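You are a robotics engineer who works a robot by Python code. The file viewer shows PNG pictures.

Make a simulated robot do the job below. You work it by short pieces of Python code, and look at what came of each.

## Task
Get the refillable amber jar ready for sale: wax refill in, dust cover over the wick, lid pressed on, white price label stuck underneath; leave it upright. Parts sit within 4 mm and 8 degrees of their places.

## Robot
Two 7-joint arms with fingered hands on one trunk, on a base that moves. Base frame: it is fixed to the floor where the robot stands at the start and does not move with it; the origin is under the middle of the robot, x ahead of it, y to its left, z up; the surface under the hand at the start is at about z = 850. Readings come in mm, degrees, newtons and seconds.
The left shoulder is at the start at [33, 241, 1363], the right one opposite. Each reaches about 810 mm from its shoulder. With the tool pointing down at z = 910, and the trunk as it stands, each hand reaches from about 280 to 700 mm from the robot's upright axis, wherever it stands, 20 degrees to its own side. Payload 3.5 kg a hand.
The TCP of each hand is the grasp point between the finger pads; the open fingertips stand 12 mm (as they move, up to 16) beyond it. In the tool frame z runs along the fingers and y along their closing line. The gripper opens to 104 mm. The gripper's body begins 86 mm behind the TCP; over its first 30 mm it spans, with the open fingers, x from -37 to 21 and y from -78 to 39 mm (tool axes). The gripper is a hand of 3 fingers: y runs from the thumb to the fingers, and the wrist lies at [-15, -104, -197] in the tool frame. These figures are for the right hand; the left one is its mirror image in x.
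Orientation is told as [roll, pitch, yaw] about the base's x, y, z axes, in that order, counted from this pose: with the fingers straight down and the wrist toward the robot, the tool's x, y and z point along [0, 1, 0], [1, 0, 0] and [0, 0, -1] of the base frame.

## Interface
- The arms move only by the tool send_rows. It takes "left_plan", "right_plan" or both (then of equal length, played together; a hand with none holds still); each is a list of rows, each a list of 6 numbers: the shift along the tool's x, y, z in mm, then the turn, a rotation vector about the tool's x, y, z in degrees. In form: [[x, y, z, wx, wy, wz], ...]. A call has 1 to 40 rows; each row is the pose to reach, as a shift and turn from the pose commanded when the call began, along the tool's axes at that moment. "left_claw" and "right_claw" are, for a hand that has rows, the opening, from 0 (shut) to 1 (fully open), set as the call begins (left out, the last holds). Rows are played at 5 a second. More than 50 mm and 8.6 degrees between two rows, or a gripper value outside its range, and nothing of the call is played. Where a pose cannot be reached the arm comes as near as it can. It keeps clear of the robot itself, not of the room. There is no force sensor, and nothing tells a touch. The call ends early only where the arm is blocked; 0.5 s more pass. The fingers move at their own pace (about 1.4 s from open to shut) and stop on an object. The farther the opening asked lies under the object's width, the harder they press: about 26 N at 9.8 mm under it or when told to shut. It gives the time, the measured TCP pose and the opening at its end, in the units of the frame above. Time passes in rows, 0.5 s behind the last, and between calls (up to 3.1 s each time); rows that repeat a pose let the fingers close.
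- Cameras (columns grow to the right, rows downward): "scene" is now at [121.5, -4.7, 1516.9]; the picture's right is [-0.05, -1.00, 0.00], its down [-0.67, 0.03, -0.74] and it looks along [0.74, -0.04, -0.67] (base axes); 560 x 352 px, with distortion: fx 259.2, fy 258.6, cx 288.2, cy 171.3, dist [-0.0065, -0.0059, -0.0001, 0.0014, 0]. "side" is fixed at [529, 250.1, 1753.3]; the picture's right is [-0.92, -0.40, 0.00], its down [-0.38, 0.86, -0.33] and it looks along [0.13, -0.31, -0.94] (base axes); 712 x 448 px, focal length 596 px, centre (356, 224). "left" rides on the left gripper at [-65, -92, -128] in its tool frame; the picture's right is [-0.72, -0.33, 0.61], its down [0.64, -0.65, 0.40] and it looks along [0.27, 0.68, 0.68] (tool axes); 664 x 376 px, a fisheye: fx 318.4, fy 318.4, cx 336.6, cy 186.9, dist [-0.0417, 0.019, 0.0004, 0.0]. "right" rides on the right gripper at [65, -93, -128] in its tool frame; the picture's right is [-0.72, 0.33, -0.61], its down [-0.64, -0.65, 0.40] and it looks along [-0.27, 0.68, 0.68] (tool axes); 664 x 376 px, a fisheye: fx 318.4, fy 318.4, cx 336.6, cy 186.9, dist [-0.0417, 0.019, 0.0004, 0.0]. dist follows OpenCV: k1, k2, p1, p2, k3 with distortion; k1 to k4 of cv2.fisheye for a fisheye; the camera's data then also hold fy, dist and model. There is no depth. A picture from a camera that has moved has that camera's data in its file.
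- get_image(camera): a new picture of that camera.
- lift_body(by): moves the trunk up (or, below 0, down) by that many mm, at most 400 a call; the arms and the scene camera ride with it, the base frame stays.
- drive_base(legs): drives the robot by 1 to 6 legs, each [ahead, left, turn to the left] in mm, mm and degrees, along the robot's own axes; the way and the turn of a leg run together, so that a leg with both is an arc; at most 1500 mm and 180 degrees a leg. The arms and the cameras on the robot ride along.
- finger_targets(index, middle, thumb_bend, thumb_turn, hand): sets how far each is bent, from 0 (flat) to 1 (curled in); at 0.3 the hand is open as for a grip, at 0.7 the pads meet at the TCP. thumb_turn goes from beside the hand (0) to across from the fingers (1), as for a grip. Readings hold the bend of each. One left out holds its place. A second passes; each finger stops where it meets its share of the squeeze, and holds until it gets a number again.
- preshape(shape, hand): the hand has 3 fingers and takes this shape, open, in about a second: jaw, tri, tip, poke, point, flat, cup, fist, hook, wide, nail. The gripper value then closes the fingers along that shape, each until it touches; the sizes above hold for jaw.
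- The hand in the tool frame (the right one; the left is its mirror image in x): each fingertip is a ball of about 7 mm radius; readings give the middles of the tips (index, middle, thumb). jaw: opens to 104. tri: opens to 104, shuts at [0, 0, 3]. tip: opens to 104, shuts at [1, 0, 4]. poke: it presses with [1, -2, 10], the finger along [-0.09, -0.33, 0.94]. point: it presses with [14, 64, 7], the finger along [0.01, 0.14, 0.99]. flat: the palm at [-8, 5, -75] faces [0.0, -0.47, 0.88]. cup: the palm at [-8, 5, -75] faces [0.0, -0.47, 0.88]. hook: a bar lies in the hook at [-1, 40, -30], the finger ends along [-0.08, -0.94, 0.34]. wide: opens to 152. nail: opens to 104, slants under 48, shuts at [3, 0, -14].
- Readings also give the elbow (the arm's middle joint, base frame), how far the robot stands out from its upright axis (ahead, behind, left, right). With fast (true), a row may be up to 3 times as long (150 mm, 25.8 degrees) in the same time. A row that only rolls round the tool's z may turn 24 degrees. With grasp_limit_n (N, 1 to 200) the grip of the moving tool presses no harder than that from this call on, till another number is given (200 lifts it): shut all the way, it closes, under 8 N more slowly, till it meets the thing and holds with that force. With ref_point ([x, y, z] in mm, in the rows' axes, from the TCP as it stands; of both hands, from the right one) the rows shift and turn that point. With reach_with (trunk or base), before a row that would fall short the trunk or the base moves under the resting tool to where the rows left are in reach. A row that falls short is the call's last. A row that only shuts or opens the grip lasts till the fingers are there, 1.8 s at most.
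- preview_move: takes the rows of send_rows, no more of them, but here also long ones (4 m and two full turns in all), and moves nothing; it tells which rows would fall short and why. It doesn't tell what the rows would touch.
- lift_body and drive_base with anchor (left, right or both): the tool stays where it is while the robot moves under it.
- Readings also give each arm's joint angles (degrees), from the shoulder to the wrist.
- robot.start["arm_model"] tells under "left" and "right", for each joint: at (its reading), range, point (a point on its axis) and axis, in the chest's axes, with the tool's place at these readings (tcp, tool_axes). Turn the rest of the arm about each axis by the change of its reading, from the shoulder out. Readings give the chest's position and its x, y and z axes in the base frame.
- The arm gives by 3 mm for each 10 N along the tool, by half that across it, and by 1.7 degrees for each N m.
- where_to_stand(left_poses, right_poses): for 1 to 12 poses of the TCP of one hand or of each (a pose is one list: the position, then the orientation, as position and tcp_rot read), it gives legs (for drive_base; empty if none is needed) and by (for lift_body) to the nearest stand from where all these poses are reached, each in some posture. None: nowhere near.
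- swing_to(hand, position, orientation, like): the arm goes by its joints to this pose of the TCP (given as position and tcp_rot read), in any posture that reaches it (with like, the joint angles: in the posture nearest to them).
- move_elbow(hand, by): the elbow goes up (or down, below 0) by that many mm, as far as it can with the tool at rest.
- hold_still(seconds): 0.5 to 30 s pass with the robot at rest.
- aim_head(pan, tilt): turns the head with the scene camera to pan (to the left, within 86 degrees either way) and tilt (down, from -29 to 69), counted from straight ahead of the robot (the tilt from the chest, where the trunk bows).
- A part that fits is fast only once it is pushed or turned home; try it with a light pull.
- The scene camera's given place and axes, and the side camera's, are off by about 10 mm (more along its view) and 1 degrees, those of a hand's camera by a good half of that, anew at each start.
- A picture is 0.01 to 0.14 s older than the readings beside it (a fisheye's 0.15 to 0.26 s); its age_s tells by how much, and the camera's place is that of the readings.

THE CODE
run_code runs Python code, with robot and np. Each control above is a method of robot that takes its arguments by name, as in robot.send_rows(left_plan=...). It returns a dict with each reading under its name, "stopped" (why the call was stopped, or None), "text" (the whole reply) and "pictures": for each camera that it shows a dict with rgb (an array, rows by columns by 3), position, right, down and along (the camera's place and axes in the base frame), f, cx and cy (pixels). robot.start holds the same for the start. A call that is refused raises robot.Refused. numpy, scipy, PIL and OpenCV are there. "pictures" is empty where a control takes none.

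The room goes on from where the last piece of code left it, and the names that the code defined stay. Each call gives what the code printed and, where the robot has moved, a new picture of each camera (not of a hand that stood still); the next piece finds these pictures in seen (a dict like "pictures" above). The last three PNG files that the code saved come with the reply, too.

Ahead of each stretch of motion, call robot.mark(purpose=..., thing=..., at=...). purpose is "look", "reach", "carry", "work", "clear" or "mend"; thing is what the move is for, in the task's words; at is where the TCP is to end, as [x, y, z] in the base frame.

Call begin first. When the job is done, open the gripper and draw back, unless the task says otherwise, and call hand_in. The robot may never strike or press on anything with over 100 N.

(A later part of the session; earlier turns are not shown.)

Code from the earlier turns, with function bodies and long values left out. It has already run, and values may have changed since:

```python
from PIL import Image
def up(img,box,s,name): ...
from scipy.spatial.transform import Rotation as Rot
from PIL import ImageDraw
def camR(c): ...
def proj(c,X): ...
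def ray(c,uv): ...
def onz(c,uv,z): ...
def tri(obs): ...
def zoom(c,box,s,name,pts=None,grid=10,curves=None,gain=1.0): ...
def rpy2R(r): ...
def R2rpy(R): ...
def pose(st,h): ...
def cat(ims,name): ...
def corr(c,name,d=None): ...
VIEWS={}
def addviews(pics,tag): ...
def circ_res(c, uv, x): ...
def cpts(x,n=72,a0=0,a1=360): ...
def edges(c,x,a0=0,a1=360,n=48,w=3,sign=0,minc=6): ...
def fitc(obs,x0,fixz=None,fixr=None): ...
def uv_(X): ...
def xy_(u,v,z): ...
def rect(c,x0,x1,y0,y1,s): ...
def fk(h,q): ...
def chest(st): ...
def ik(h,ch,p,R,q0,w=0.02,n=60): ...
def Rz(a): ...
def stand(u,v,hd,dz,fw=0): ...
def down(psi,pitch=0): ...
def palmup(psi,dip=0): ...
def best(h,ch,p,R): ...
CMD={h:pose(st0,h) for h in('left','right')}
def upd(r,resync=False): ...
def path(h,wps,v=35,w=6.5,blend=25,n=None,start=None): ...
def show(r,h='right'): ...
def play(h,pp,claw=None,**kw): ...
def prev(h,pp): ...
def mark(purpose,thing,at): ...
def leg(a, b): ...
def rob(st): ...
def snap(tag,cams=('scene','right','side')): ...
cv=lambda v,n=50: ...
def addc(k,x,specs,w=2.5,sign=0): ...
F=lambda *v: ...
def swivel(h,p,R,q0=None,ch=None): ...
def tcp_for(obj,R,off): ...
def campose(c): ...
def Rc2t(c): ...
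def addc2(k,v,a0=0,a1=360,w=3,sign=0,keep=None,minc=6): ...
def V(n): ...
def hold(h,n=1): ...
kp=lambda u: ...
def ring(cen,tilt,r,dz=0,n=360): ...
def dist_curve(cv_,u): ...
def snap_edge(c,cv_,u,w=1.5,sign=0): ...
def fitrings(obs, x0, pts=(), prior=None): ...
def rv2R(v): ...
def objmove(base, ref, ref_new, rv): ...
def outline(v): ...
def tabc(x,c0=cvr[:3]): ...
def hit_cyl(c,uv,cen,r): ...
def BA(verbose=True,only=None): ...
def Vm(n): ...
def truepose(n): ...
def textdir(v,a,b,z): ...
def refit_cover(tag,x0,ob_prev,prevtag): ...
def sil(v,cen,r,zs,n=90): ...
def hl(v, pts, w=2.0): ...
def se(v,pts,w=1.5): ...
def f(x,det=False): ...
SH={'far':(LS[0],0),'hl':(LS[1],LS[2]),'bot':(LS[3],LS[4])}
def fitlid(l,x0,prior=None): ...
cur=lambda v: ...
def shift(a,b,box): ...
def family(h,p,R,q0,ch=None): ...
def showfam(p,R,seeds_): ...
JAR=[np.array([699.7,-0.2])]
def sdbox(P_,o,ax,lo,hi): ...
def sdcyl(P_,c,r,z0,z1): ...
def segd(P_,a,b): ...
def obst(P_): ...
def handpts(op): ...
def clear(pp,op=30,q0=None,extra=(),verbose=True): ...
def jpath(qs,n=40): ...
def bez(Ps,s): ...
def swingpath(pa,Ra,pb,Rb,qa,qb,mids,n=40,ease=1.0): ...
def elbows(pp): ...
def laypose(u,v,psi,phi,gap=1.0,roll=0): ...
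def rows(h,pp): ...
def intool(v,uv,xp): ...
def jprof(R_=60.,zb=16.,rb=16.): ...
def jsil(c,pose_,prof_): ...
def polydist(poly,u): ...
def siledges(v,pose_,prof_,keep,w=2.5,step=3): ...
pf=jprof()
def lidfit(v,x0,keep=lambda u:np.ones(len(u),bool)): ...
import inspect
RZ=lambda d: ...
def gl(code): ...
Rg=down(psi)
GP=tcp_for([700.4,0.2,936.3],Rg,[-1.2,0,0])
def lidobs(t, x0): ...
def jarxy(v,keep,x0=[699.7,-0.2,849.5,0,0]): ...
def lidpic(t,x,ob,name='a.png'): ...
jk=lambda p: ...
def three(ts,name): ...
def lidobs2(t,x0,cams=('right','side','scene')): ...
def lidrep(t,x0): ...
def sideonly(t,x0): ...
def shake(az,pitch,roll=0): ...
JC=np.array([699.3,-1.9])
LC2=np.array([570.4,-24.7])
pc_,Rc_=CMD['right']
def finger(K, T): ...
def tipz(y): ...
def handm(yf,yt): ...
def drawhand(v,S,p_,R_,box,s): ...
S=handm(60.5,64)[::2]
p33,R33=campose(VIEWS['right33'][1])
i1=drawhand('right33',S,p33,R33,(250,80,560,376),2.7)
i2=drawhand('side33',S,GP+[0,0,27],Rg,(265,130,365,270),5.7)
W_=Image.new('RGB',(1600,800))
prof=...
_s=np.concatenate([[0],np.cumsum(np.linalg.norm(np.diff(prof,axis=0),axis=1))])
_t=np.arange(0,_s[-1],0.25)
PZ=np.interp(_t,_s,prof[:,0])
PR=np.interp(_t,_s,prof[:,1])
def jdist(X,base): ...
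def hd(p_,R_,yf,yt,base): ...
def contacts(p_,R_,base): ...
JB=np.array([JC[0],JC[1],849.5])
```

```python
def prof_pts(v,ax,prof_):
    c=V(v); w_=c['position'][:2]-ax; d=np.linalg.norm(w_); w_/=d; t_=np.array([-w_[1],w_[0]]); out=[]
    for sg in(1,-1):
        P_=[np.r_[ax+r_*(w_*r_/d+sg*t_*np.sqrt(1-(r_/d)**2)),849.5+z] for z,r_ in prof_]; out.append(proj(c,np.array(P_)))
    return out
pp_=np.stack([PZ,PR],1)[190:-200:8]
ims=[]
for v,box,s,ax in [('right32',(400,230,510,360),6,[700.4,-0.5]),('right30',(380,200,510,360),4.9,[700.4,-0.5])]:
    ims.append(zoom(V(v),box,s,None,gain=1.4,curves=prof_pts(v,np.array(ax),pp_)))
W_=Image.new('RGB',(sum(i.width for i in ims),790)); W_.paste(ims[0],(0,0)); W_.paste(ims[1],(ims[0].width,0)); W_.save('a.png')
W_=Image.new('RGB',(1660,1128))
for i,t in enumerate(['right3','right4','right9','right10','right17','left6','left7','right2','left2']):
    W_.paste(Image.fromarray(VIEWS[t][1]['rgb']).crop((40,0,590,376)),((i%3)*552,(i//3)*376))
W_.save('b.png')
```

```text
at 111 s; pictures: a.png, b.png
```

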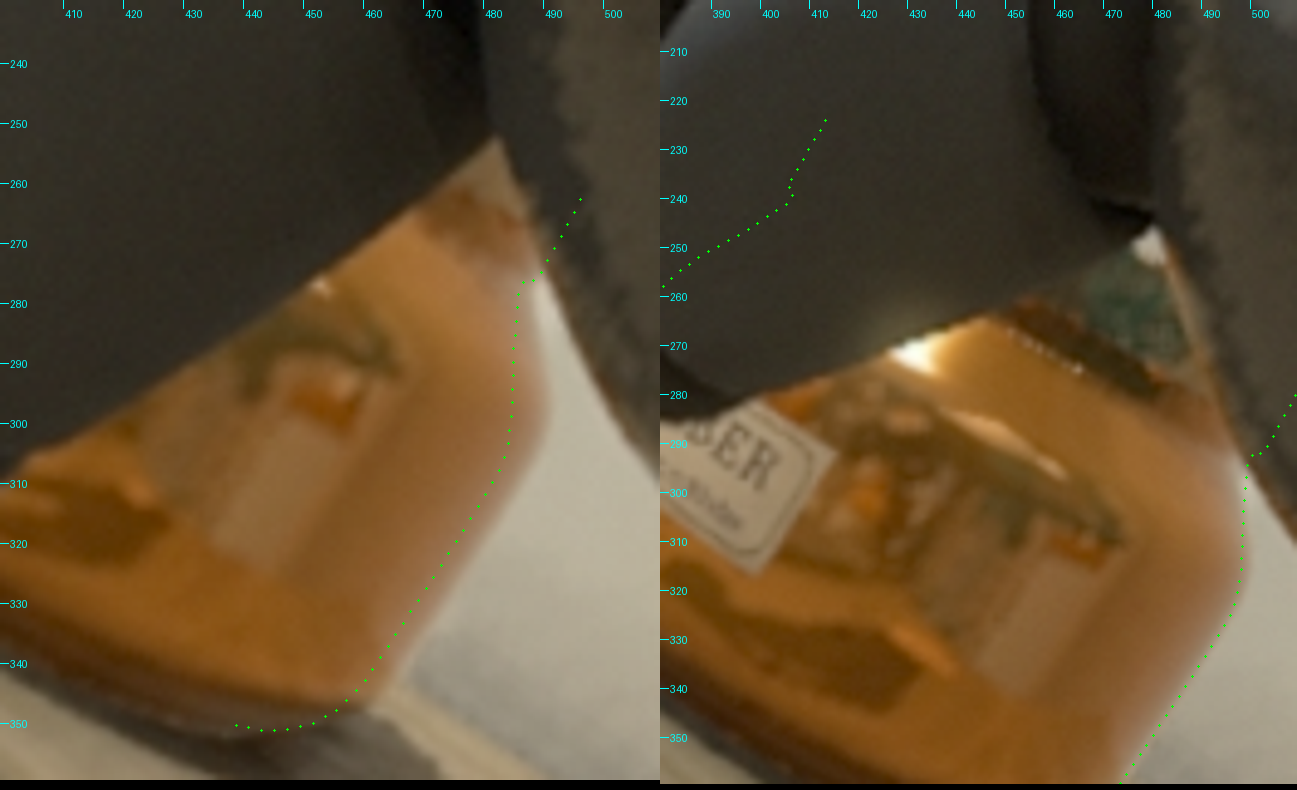

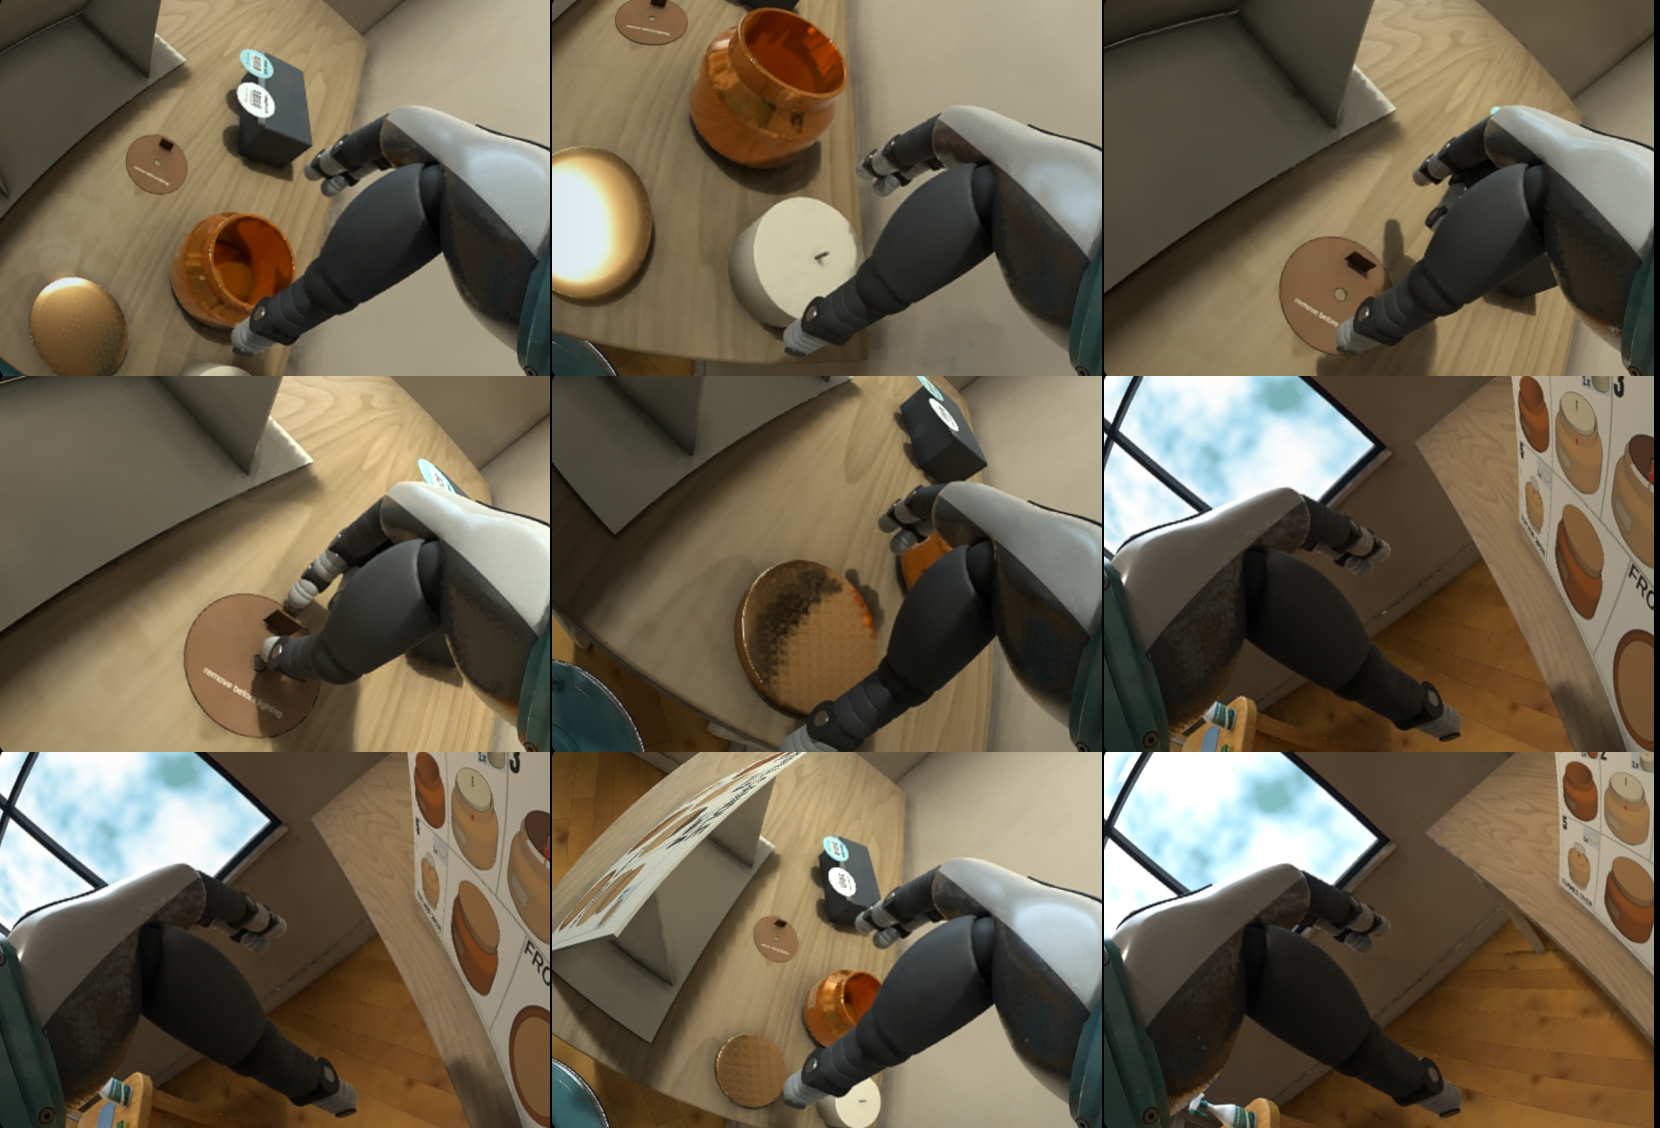

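```python
ax0=np.array([699.5,0.05])
def rings_(v,lst,ax,step=6): return [proj(V(v),ring([ax[0],ax[1],849.5+z],[0,0],r_))[::step] for z,r_ in lst]
lst=[(0,53),(8,60),(56,60),(73,47.5),(90,47.5)]
i1=zoom(V('right4'),(165,0,350,180),5,None,gain=1.4,curves=rings_('right4',lst,ax0))
i2=zoom(V('right4'),(165,0,350,180),5,None,gain=1.4)
W_=Image.new('RGB',(i1.width*2,i1.height)); W_.paste(i1,(0,0)); W_.paste(i2,(i1.width,0)); W_.save('a.png')
i1=zoom(V('right36'),(170,150,320,360),4.5,None,gain=1.4,curves=rings_('right36',lst,[699.75,-1.6]))
i2=zoom(V('right36'),(170,150,320,360),4.5,None,gain=1.4)
W_=Image.new('RGB',(i1.width*2,i1.height)); W_.paste(i1,(0,0)); W_.paste(i2,(i1.width,0)); W_.save('b.png')
```

```text
at 111 s; pictures: a.png, b.png
```

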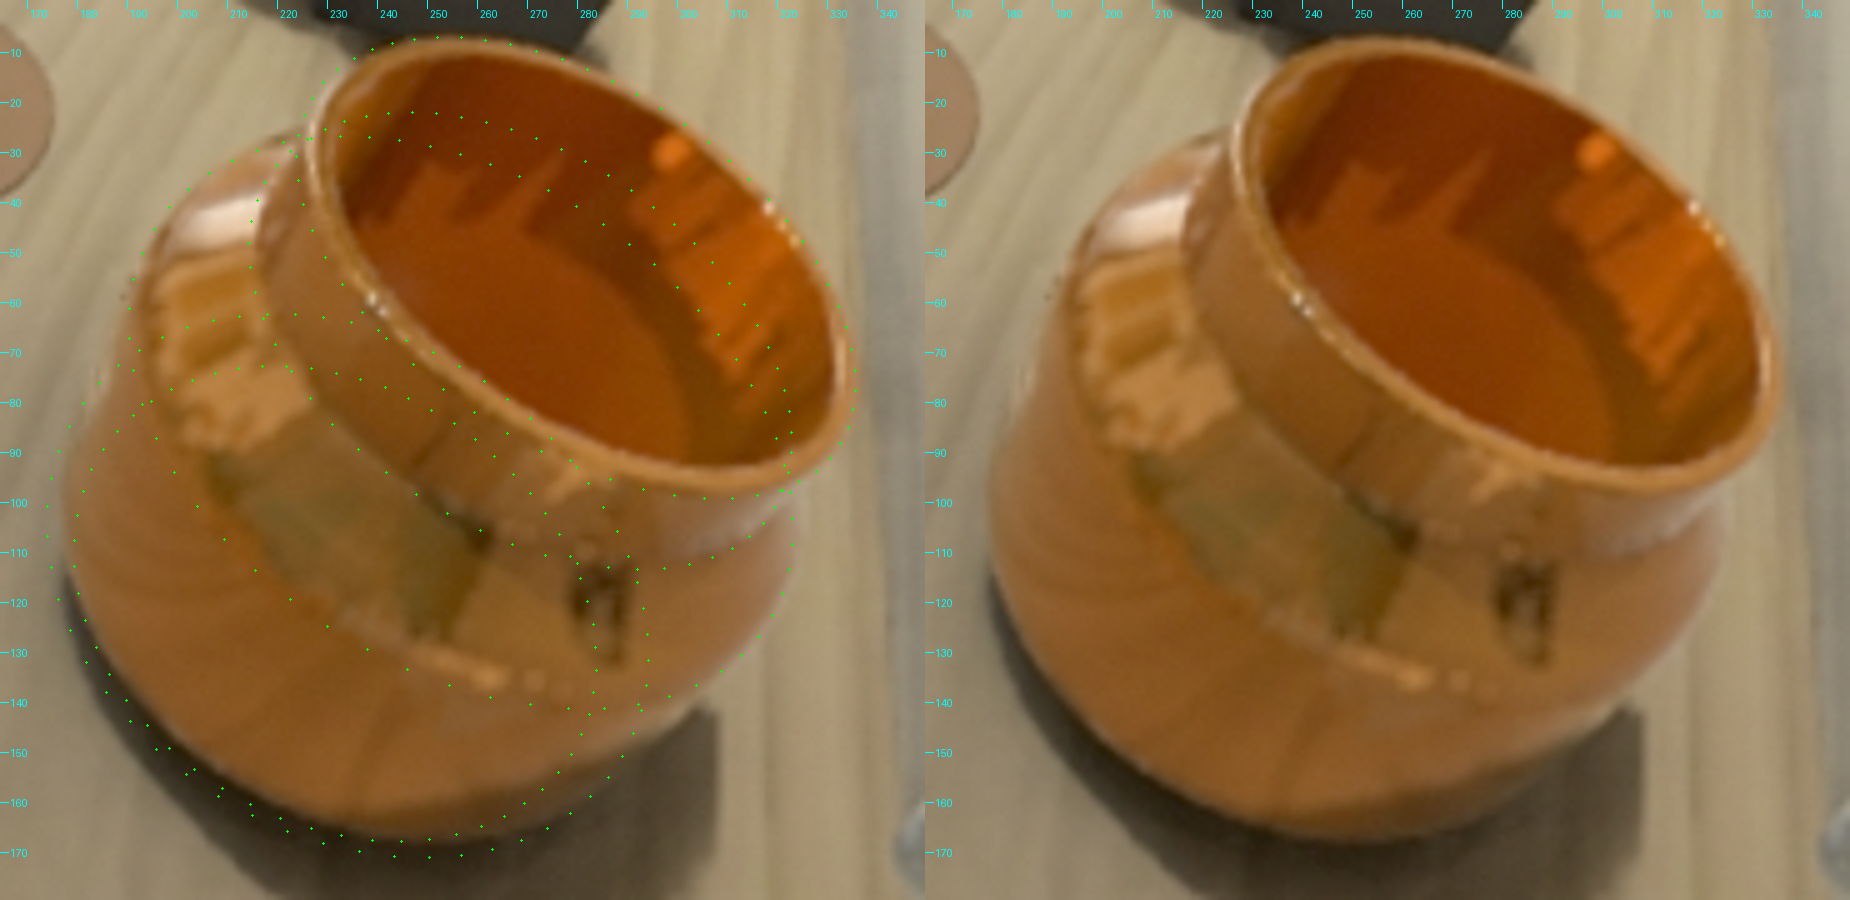

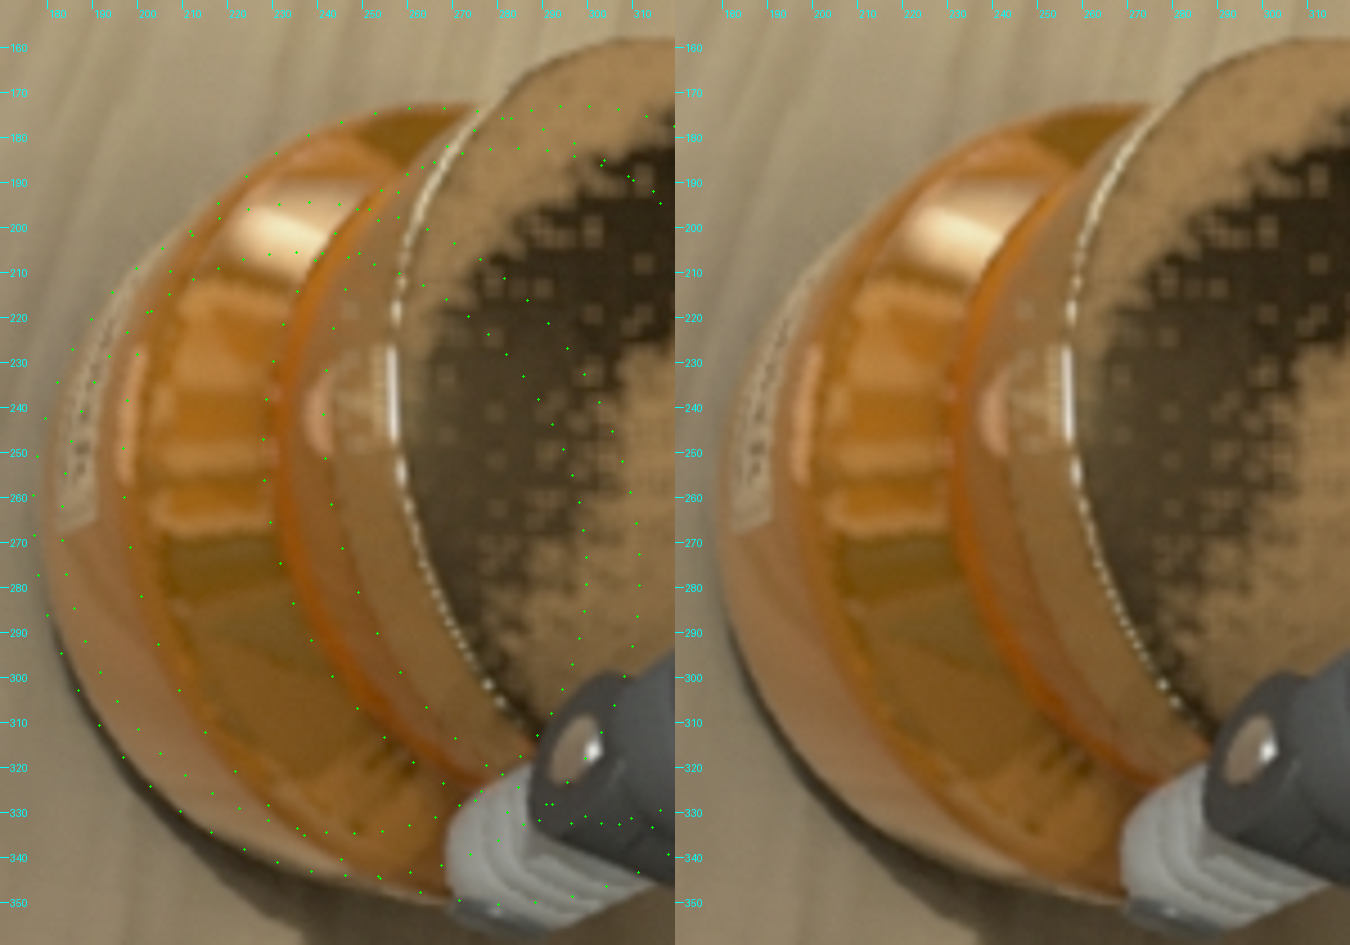

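```python
from scipy.optimize import minimize
from scipy.ndimage import distance_transform_edt
prof=np.array([(0,0),(0,52),(11,60),(57.5,60),(75,46.8),(78.5,46.8),(78.5,50.1),(92.5,50.1),(92.5,0)],float)
_s=np.concatenate([[0],np.cumsum(np.linalg.norm(np.diff(prof,axis=0),axis=1))]); _t=np.arange(0,_s[-1],0.25); PZ=np.interp(_t,_s,prof[:,0]); PR=np.interp(_t,_s,prof[:,1])
from scipy.spatial import cKDTree
KT=cKDTree(np.stack([PR,PZ],1))
YS=np.arange(87,54,-1.0); HM=[handm(y,min(y,85)) for y in YS]
HX=np.array([[s[0] for s in S] for S in HM]); HR=np.array([s[1] for s in HM[0]]); HN=np.array([s[2] for s in HM[0]]); HG=np.array([n[0] for n in HN])
def grasp(p_,R_,W_=8.,F_=26.,verbose=False):
    # p_ relative to the jar's bottom centre
    X=HX@R_.T+p_; rr=np.hypot(X[...,0],X[...,1]); d,j=KT.query(np.stack([rr,X[...,2]],-1))
    ins=(X[...,2]>0)&(X[...,2]<92.5)&(rr<np.interp(X[...,2],prof[1:-1,0],prof[1:-1,1])); d=d*np.where(ins,-1,1)-HR
    if d[0].min()<3: return 9,None
    C=[];N=[];info=[]; lidc=99
    for g in 'tim':
        m_=np.where(HG==g)[0]; dm=d[:,m_].min(1); k=np.argmax(dm<0)
        if k==0: return 8,None
        a=m_[d[k,m_].argmin()]; x=X[k,a]; e=np.r_[x[:2]/rr[k,a],0]; c=e*PR[j[k,a]]+[0,0,PZ[j[k,a]]]; n=(c-x)/np.linalg.norm(c-x); C.append(c); N.append(n); info.append((YS[k],str(HN[a]),c.round(0).tolist(),n.round(2).tolist()))
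        if c[2]>76: return 7,None
        Xg=X[k,m_]; lidc=min(lidc,(sdcyl(Xg,np.zeros(2),50.1,78.5,92.5)-HR[m_]).min())
    pm=HG=='p'; lidc=min(lidc,(sdcyl(X[0,pm],np.zeros(2),50.1,78.5,92.5)-HR[pm]).min())
    if (X[0,:,2]-HR).min()<6: return 6,None
    C=np.array(C); N=np.array(N); cm=np.array([0,0,41.])
    sk=lambda v:np.array([[0,-v[2],v[1]],[v[2],0,-v[0]],[-v[1],v[0],0]])
    A=np.zeros((7,9)); b=np.zeros(7); b[2]=W_
    for i in range(3): A[:3,3*i:3*i+3]=np.eye(3); A[3:6,3*i:3*i+3]=sk(C[i]-cm)/50
    A[6,:3]=N[0]; b[6]=F_
    f0=np.linalg.lstsq(A,b,rcond=None)[0]; Z=np.linalg.svd(A)[2][7:]
    g1=np.linspace(-25,25,51); T=np.stack(np.meshgrid(g1,g1),-1).reshape(-1,2); F=(f0+T@Z).reshape(-1,3,3)
    fn=(F*N).sum(2); ft=np.linalg.norm(F-fn[...,None]*N,axis=2); mu=(ft/np.maximum(fn,1e-3)).max(1)+100*((fn[:,1:].min(1)<7)); k=mu.argmin()
    return mu[k],dict(info=info,lid=round(float(lidc),1),fn=fn[k].round(0),ft=ft[k].round(0))
rng=np.random.default_rng(0); best_={}
import time; t0=time.time()
for pit in [0,10,20,30,40,50,60,70,80,90]:
    bb=(9,None,None)
    def ev(x):
        R_=shake(90,pit,x[0])@Rot.from_euler('x',x[4],degrees=True).as_matrix() if pit>=60 else shake(90,pit,x[0])
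        mu,inf=grasp(np.array([x[1],x[2],x[3]]),R_)
        if inf is not None and inf['lid']<2: mu+=0.1*(2-inf['lid'])
        return mu,inf
    for i in range(260):
        x=np.array([rng.uniform(-20,20),rng.uniform(-12,6),rng.uniform(-20,15),rng.uniform(25,65),rng.uniform(-15,15)]) if i<90 or bb[1] is None else bb[2]+rng.normal(size=5)*[3,1.5,2,2,2]
        mu,inf=ev(x)
        if mu<bb[0]: bb=(mu,inf,x)
    best_[pit]=bb; print(pit,round(bb[0],2),bb[2].round(1) if bb[2] is not None else None,bb[1],round(time.time()-t0))
```

```text
0 0.36 [-11.6  -6.    4.8  47.9   4.4] {'info': [(np.float64(71.0), 'th0.70', [-56.0, -22.0, 40.0], [0.93, 0.37, 0.01]), (np.float64(71.0), 'imid', [52.0, -19.0, 64.0], [-0.74, 0.28, -0.61]), (np.float64(72.0), 'mdist', [60.0, 1.0, 52.0], [-1.0, -0.02, 0.01])], 'lid': 6.3, 'fn': array([26.,  7., 22.]), 'ft': array([9., 2., 8.])} 1
10 0.66 [ -8.6  -9.4 -13.2  25.6   5.6] {'info': [(np.float64(58.0), 'th0.95', [-58.0, -16.0, 18.0], [0.97, 0.26, -0.01]), (np.float64(76.0), 'idist', [58.0, -15.0, 44.0], [-0.97, 0.24, -0.01]), (np.float64(73.0), 'mdist', [58.0, -16.0, 26.0], [-0.96, 0.26, 0.0])], 'lid': 26.6, 'fn': array([26., 18.,  8.]), 'ft': array([11., 12.,  5.])} 2
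20 0.5 [ 1.4  3.2 -3.3 50.2 -6.1] {'info': [(np.float64(74.0), 'th0.85', [-57.0, -18.0, 57.0], [0.89, 0.28, -0.35]), (np.float64(63.0), 'idist', [60.0, -4.0, 56.0], [-1.0, 0.06, 0.01]), (np.float64(63.0), 'mdist', [60.0, -6.0, 38.0], [-1.0, 0.1, 0.02])], 'lid': 7.6, 'fn': array([26., 17., 12.]), 'ft': array([13.,  9.,  5.])} 3
30 0.45 [  5.9   2.1  -4.   46.1 -11.9] {'info': [(np.float64(73.0), 'th0.90', [-59.0, -11.0, 58.0], [0.91, 0.17, -0.37]), (np.float64(64.0), 'idist', [60.0, -6.0, 47.0], [-0.99, 0.1, 0.0]), (np.float64(65.0), 'mdist', [59.0, -11.0, 31.0], [-0.98, 0.19, 0.02])], 'lid': 2.8, 'fn': array([26., 19., 10.]), 'ft': array([12.,  9.,  4.])} 4
40 0.4 [ 6.5 -9.  -8.2 55.2  6.5] {'info': [(np.float64(59.0), 'th1.00', [-60.0, -2.0, 57.0], [0.97, 0.04, -0.24]), (np.float64(74.0), 'idist', [59.0, -12.0, 56.0], [-0.98, 0.2, -0.02]), (np.float64(73.0), 'mdist', [56.0, -21.0, 43.0], [-0.93, 0.36, 0.01])], 'lid': 2.6, 'fn': array([26., 21.,  7.]), 'ft': array([10.,  8.,  3.])} 5
50 0.5 [  3.7  -6.9 -10.3  53.5   0.9] {'info': [(np.float64(62.0), 'th0.95', [-59.0, -8.0, 57.0], [0.95, 0.13, -0.3]), (np.float64(72.0), 'idist', [59.0, -11.0, 57.0], [-0.98, 0.18, 0.02]), (np.float64(70.0), 'mdist', [56.0, -22.0, 46.0], [-0.93, 0.36, 0.01])], 'lid': 1.9, 'fn': array([26., 19., 10.]), 'ft': array([13.,  9.,  2.])} 6
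60 1.31 [ 17.   -2.7 -13.6  65.5 -14.5] {'info': [(np.float64(67.0), 'th1.00', [-59.0, 9.0, 58.0], [0.79, -0.12, -0.61]), (np.float64(56.0), 'idist', [47.0, -25.0, 66.0], [-0.71, 0.38, -0.6]), (np.float64(58.0), 'mdist', [45.0, -39.0, 58.0], [-0.6, 0.53, -0.6])], 'lid': -0.2, 'fn': array([26., 23.,  7.]), 'ft': array([28., 25.,  8.])} 7
70 0.9 [ 18.6 -14.1 -21.8  53.1  -6.9] {'info': [(np.float64(59.0), 'th0.90', [-60.0, -3.0, 58.0], [0.93, 0.05, -0.38]), (np.float64(69.0), 'idist', [48.0, -37.0, 57.0], [-0.79, 0.61, -0.0]), (np.float64(62.0), 'mdist', [37.0, -47.0, 48.0], [-0.62, 0.79, -0.01])], 'lid': 1.5, 'fn': array([26., 22.,  9.]), 'ft': array([19., 19.,  8.])} 8
80 7 [  8.9  -5.2  -3.7  48.9 -14.4] None 8
90 7 [ 7.2 -8.8  9.  57.1 11.2] None 9
at 111 s; pictures: none, as the robot has not moved
```

```python
src=inspect.getsource(grasp).replace('100*((fn[:,1:].min(1)<7))','100*(np.abs(fn[:,1]-fn[:,2])>5)').replace('def grasp(','def grasp2(')
exec(src)
def rob_(pit,x):
    R_=shake(90,pit,x[0]); mus=[]; 
    mu0,inf=grasp2(np.array(x[1:4]),R_)
    if inf is None: return 20,None,None
    for d in [(0,0,2.5),(0,0,-2.5),(0,2.5,0),(0,-2.5,0),(2,0,0),(-2,0,0)]:
        mus.append(min(3,grasp2(np.array(x[1:4])+d,R_)[0]))
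    asym=inf['info'][0][0]-2-(inf['info'][1][0]+inf['info'][2][0])/2
    return 0.5*np.mean(mus+[mu0])+0.5*max(mus)+0.05*max(0,4.5-inf['lid'])+0.02*max(0,abs(asym)-2),inf,np.round([mu0]+mus,2)
best2={}; t0=time.time()
for pit in [15,22,30,37,45]:
    bb=(99,None,None,None)
    for i in range(170):
        x=np.array([rng.uniform(-10,12),rng.uniform(-5,2),rng.uniform(-14,0),rng.uniform(36,54)]) if i<50 else bb[3]+rng.normal(size=4)*[2.5,1,1.5,1.5]
        v=rob_(pit,x)
        if v[0]<bb[0]: bb=(*v,x)
    best2[pit]=bb; print(pit,round(bb[0],2),bb[3].round(1),bb[2],bb[1],round(time.time()-t0))
```

```text
15 0.64 [11.5 -0.2 -5.  47.9] [0.66 0.65 0.65 0.62 0.65 0.63 0.63] {'info': [(np.float64(69.0), 'th0.85', [-55.0, -16.0, 61.0], [0.76, 0.21, -0.61]), (np.float64(66.0), 'idist', [60.0, -7.0, 41.0], [-0.99, 0.11, -0.0]), (np.float64(69.0), 'mdist', [59.0, -12.0, 25.0], [-0.98, 0.2, -0.01])], 'lid': 4.9, 'fn': array([26., 16., 15.]), 'ft': array([17., 10.,  8.])} 6
22 0.6 [ 2.9 -0.9 -9.3 54.3] [0.54 0.63 0.62 0.53 0.62 0.58 0.54] {'info': [(np.float64(67.0), 'th0.95', [-59.0, -13.0, 58.0], [0.91, 0.2, -0.37]), (np.float64(67.0), 'idist', [59.0, -8.0, 57.0], [-0.99, 0.14, 0.01]), (np.float64(66.0), 'mdist', [58.0, -14.0, 41.0], [-0.97, 0.23, 0.0])], 'lid': 7.1, 'fn': array([26., 17., 12.]), 'ft': array([14.,  9.,  4.])} 11
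30 0.55 [ 2.  -1.3 -2.8 48.1] [0.52 0.45 0.55 0.48 0.58 0.55 0.49] {'info': [(np.float64(70.0), 'th0.85', [-58.0, -14.0, 57.0], [0.9, 0.21, -0.39]), (np.float64(68.0), 'idist', [60.0, -8.0, 56.0], [-0.99, 0.13, -0.0]), (np.float64(67.0), 'mdist', [59.0, -9.0, 37.0], [-0.99, 0.16, 0.0])], 'lid': 4.8, 'fn': array([26., 14., 15.]), 'ft': array([14.,  7.,  6.])} 17
37 0.63 [ 2.5 -2.9 -7.3 50.4] [0.54 0.46 0.62 0.5  0.62 0.58 0.55] {'info': [(np.float64(67.0), 'th0.90', [-59.0, -12.0, 57.0], [0.91, 0.19, -0.37]), (np.float64(69.0), 'idist', [59.0, -9.0, 57.0], [-0.99, 0.15, 0.01]), (np.float64(68.0), 'mdist', [58.0, -15.0, 40.0], [-0.97, 0.25, -0.0])], 'lid': 4.3, 'fn': array([26., 17., 13.]), 'ft': array([14.,  9.,  3.])} 22
45 0.73 [ 0.7 -1.3 -8.4 50.1] [0.58 0.5  0.67 0.51 0.63 0.56 0.67] {'info': [(np.float64(68.0), 'th0.90', [-58.0, -14.0, 57.0], [0.92, 0.21, -0.33]), (np.float64(68.0), 'idist', [60.0, -7.0, 57.0], [-0.99, 0.12, -0.05]), (np.float64(66.0), 'mdist', [58.0, -15.0, 42.0], [-0.97, 0.25, 0.02])], 'lid': 2.4, 'fn': array([26., 17., 12.]), 'ft': array([13., 10.,  3.])} 26
at 111 s; pictures: none, as the robot has not moved
```

```python
pc_,Rc_=CMD['right']
def slerp(Ra,Rb,s): return Rot.from_rotvec(Rot.from_matrix(Rb@Ra.T).as_rotvec()*s).as_matrix()@Ra
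def gpose(c,az,pit=30,roll=1.5,zt=896.5,back=3.5,lat=-1.3):
    Rs=shake(az,pit,roll); a=np.radians(az); hz=np.array([np.cos(a),np.sin(a),0]); hy=np.array([np.sin(a),-np.cos(a),0])
    return np.array([c[0],c[1],zt])-hz*back+hy*lat,Rs,hz
for az in [110,118,125]:
    Pg,Rs,hz=gpose(JC,az); Pl=gpose(LC2,az)[0]
    wps=[(pc_+[0,0,6]-hz*2,slerp(Rc_,Rs,0.12)),(Pg-hz*20+[0,0,36],slerp(Rc_,Rs,0.7)),(Pg-hz*16+[0,0,12],Rs),(Pg,Rs)]
    p1=path('right',wps,v=30,w=7.5,blend=20); p2=path('right',[(Pl+[0,0,14],Rs)],start=(Pg+[0,0,14],Rs))+[(Pl,Rs)]
    print(az,[round(hd(p_,R_,87,85,JB)[0].min()) for p_,R_ in p1])
    w1,q1=clear(p1,150,verbose=False); w2,q2=clear(p2,120,q0=q1,verbose=False)
    print('  elb',elbows(p1+p2)[:,0].max(),{k:v[0] for k,v in w1.items()},q1.round(0),[v[0] for v in w2.values()],q2.round(0))
    prev('right',p1+p2)
```

```text
110 [29, 30, 31, 31, 31, 29, 28, 27, 27, 26, 25, 24, 16, 9]
  elb 524.0 {'wall': 33, 'table': 26, 'jar': 3, 'disp': 109, 'card': 161, 'brace': 164} [ -8. -22.  10. 109. -40. -28.  95.] [69, 26, -53, 149, 72, 68] [-11. -22. -14. 101. -76. -42. 131.]
21 every row is in reach
right fingertips at the last pose, as now bent (base frame): [[618.0, -5.0, 898.0], [622.0, -12.0, 884.0], [513.0, -47.0, 898.0]]
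118 [29, 30, 31, 31, 31, 30, 28, 28, 28, 27, 26, 24, 16, 9]
  elb 524.0 {'wall': 33, 'table': 26, 'jar': 3, 'disp': 108, 'card': 161, 'brace': 163} [ -9. -16.  10. 111. -20. -28.  80.] [66, 26, -44, 140, 85, 68] [-14. -23.  -9. 105. -63. -31. 115.]
21 every row is in reach
right fingertips at the last pose, as now bent (base frame): [[614.0, 2.0, 898.0], [620.0, -5.0, 884.0], [516.0, -55.0, 898.0]]
125 [29, 30, 31, 31, 31, 29, 28, 28, 28, 26, 24, 16, 9]
  elb 524.0 {'wall': 33, 'table': 26, 'jar': 3, 'disp': 108, 'card': 162, 'brace': 163} [-10. -10.  10. 111.  -5. -30.  69.] [64, 26, -42, 133, 97, 69] [-14. -23.  -5. 108. -42. -26.  93.]
20 every row is in reach
right fingertips at the last pose, as now bent (base frame): [[611.0, 7.0, 898.0], [617.0, 1.0, 884.0], [520.0, -61.0, 898.0]]
at 111 s; pictures: scene, side
```

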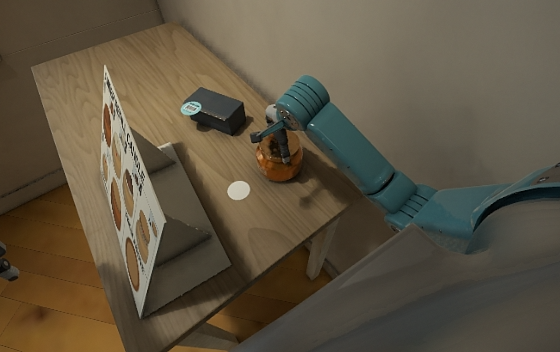

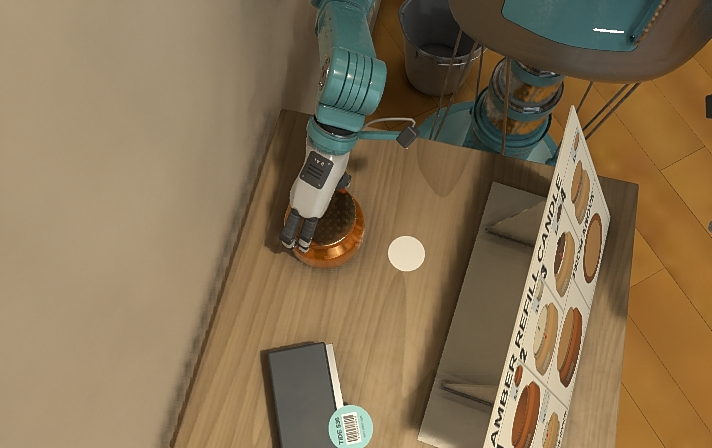

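```python
AZ=116
Pg,Rs,hz=gpose(JC,AZ)
wps=[(pc_+[0,0,2]-hz*1,slerp(Rc_,Rs,0.12)),(Pg-hz*11+[0,0,28],slerp(Rc_,Rs,0.7)),(Pg-hz*8+[0,0,8],Rs),(Pg,Rs)]
p1=path('right',wps,v=30,w=7.5,blend=20)
print([round(hd(p_,R_,87,85,JB)[0].min()) for p_,R_ in p1]); print(elbows(p1)[:,0].max())
rr_=robot.preview_move(right_plan=rows('right',p1)); assert 'fall short' not in rr_['text']
mark('reach','amber jar',Pg)
r=play('right',p1,claw=1.0,grasp_limit_n=200)
o=snap('42')
tp=np.array(r['right_fingertips']); S=handm((tp[0,1]+tp[1,1])/2,-tp[2,1])[::2]
i1=drawhand('side42',S,Pg,Rs,(255,110,400,300),4.6); i2=zoom(V('side42'),(255,110,400,300),4.6,None,gain=1.3)
W_=Image.new('RGB',(i1.width*2,i1.height)); W_.paste(i1,(0,0)); W_.paste(i2,(i1.width,0)); W_.save('a.png')
Image.fromarray(o['right']['rgb']).resize((1328,752),Image.BICUBIC).save('b.png')
print(jarxy('side42',lambda p:(p[0]>305 and p[1]>252)))
```

```text
[28, 28, 27, 26, 25, 24, 24, 24, 22, 20, 17, 15, 9]
524.0
t 113.5 stopped None | right [698.3  -5.6 893.9] uv [472.68 199.85 893.9 ] rot [60.3, 1.4, 25.5] w 152.1 err [-1.37  0.02 -2.6 ] [0.24 0.22 0.24]
   q [-9.7, 4.3, -7.7, 110.0, -39.9, -41.1, 119.2] elbow [ 436. -276.  983.] tips [[6.3, 82.8, -13.9], [-11.3, 83.4, -12.6], [-0.3, -82.5, -14.2]] bend [0.14, 0.16, 0.0, 1.0] chest [487.5, -481.7, 1284.2]
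(array([699.13,  -2.03]), np.float64(0.29), 19)
at 114 s; pictures: scene, right, side, a.png, b.png
```

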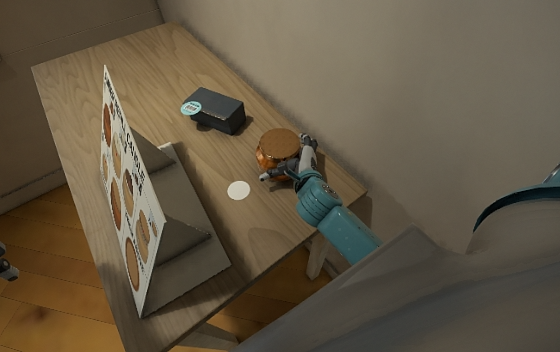

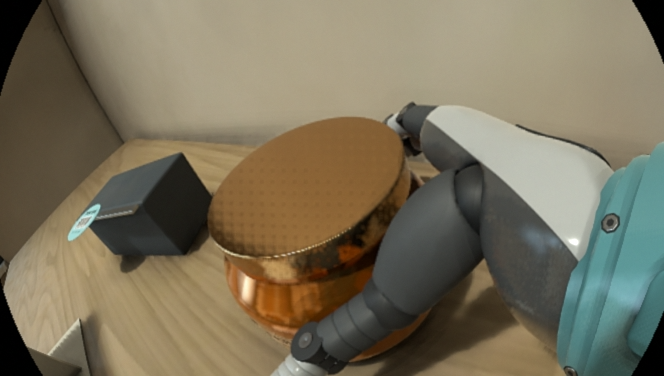

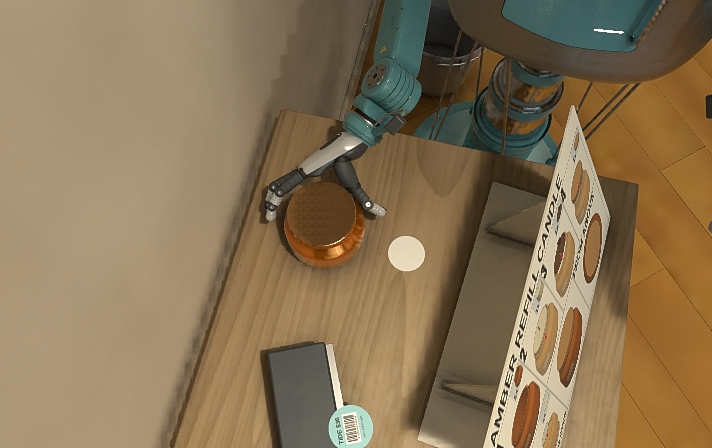

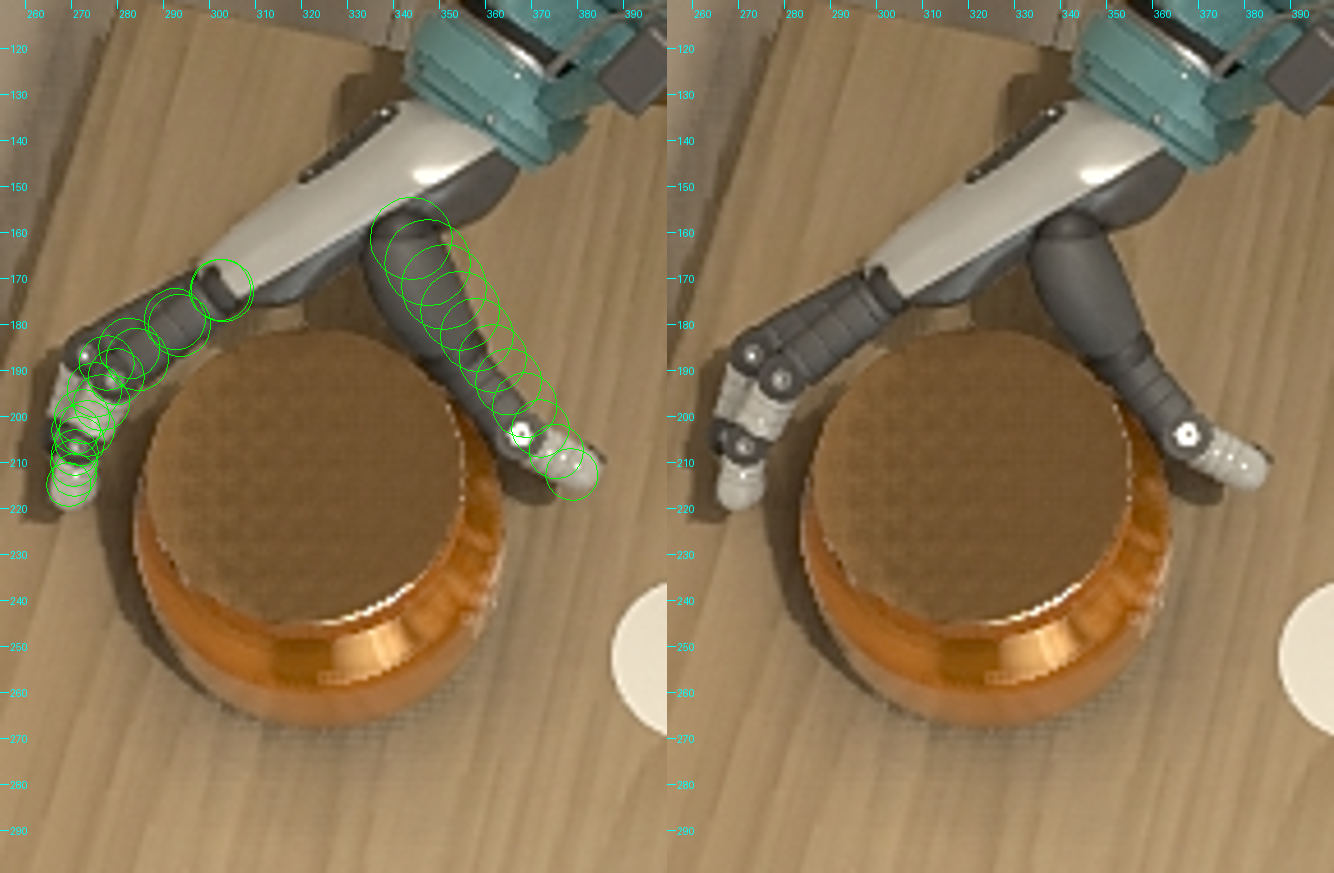

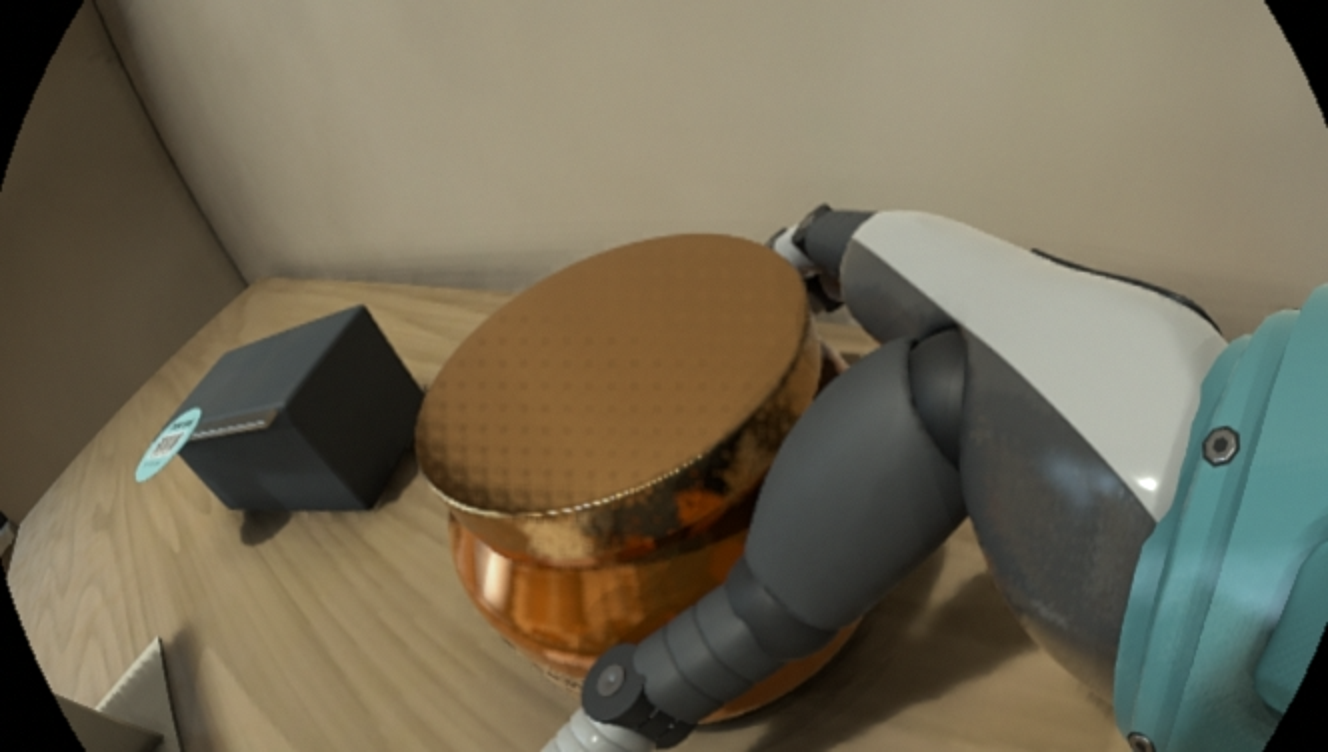

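```python
c=V('right42'); pR,RR_=campose(VIEWS['right42'][1]); print(pR,R2rpy(RR_))
x=np.array([700.8,-2.6,942,0,0.])
zoom(c,(190,100,470,376),4,'a.png',gain=1.3,curves=[proj(c,ring(x[:3],x[3:],*SH[k]))[::4] for k in ('far','bot')]+rings_('right42',[(11,60),(57.5,60)],JC,4))
zoom(V('scene42'),(245,115,335,205),10,'b.png',gain=1.5)
zoom(V('side42'),(320,145,395,230),11,'c.png',gain=1.5)
```

```text
[698.79  -5.69 894.39] [60.23  1.24 25.46]
at 114 s; pictures: a.png, b.png, c.png
```

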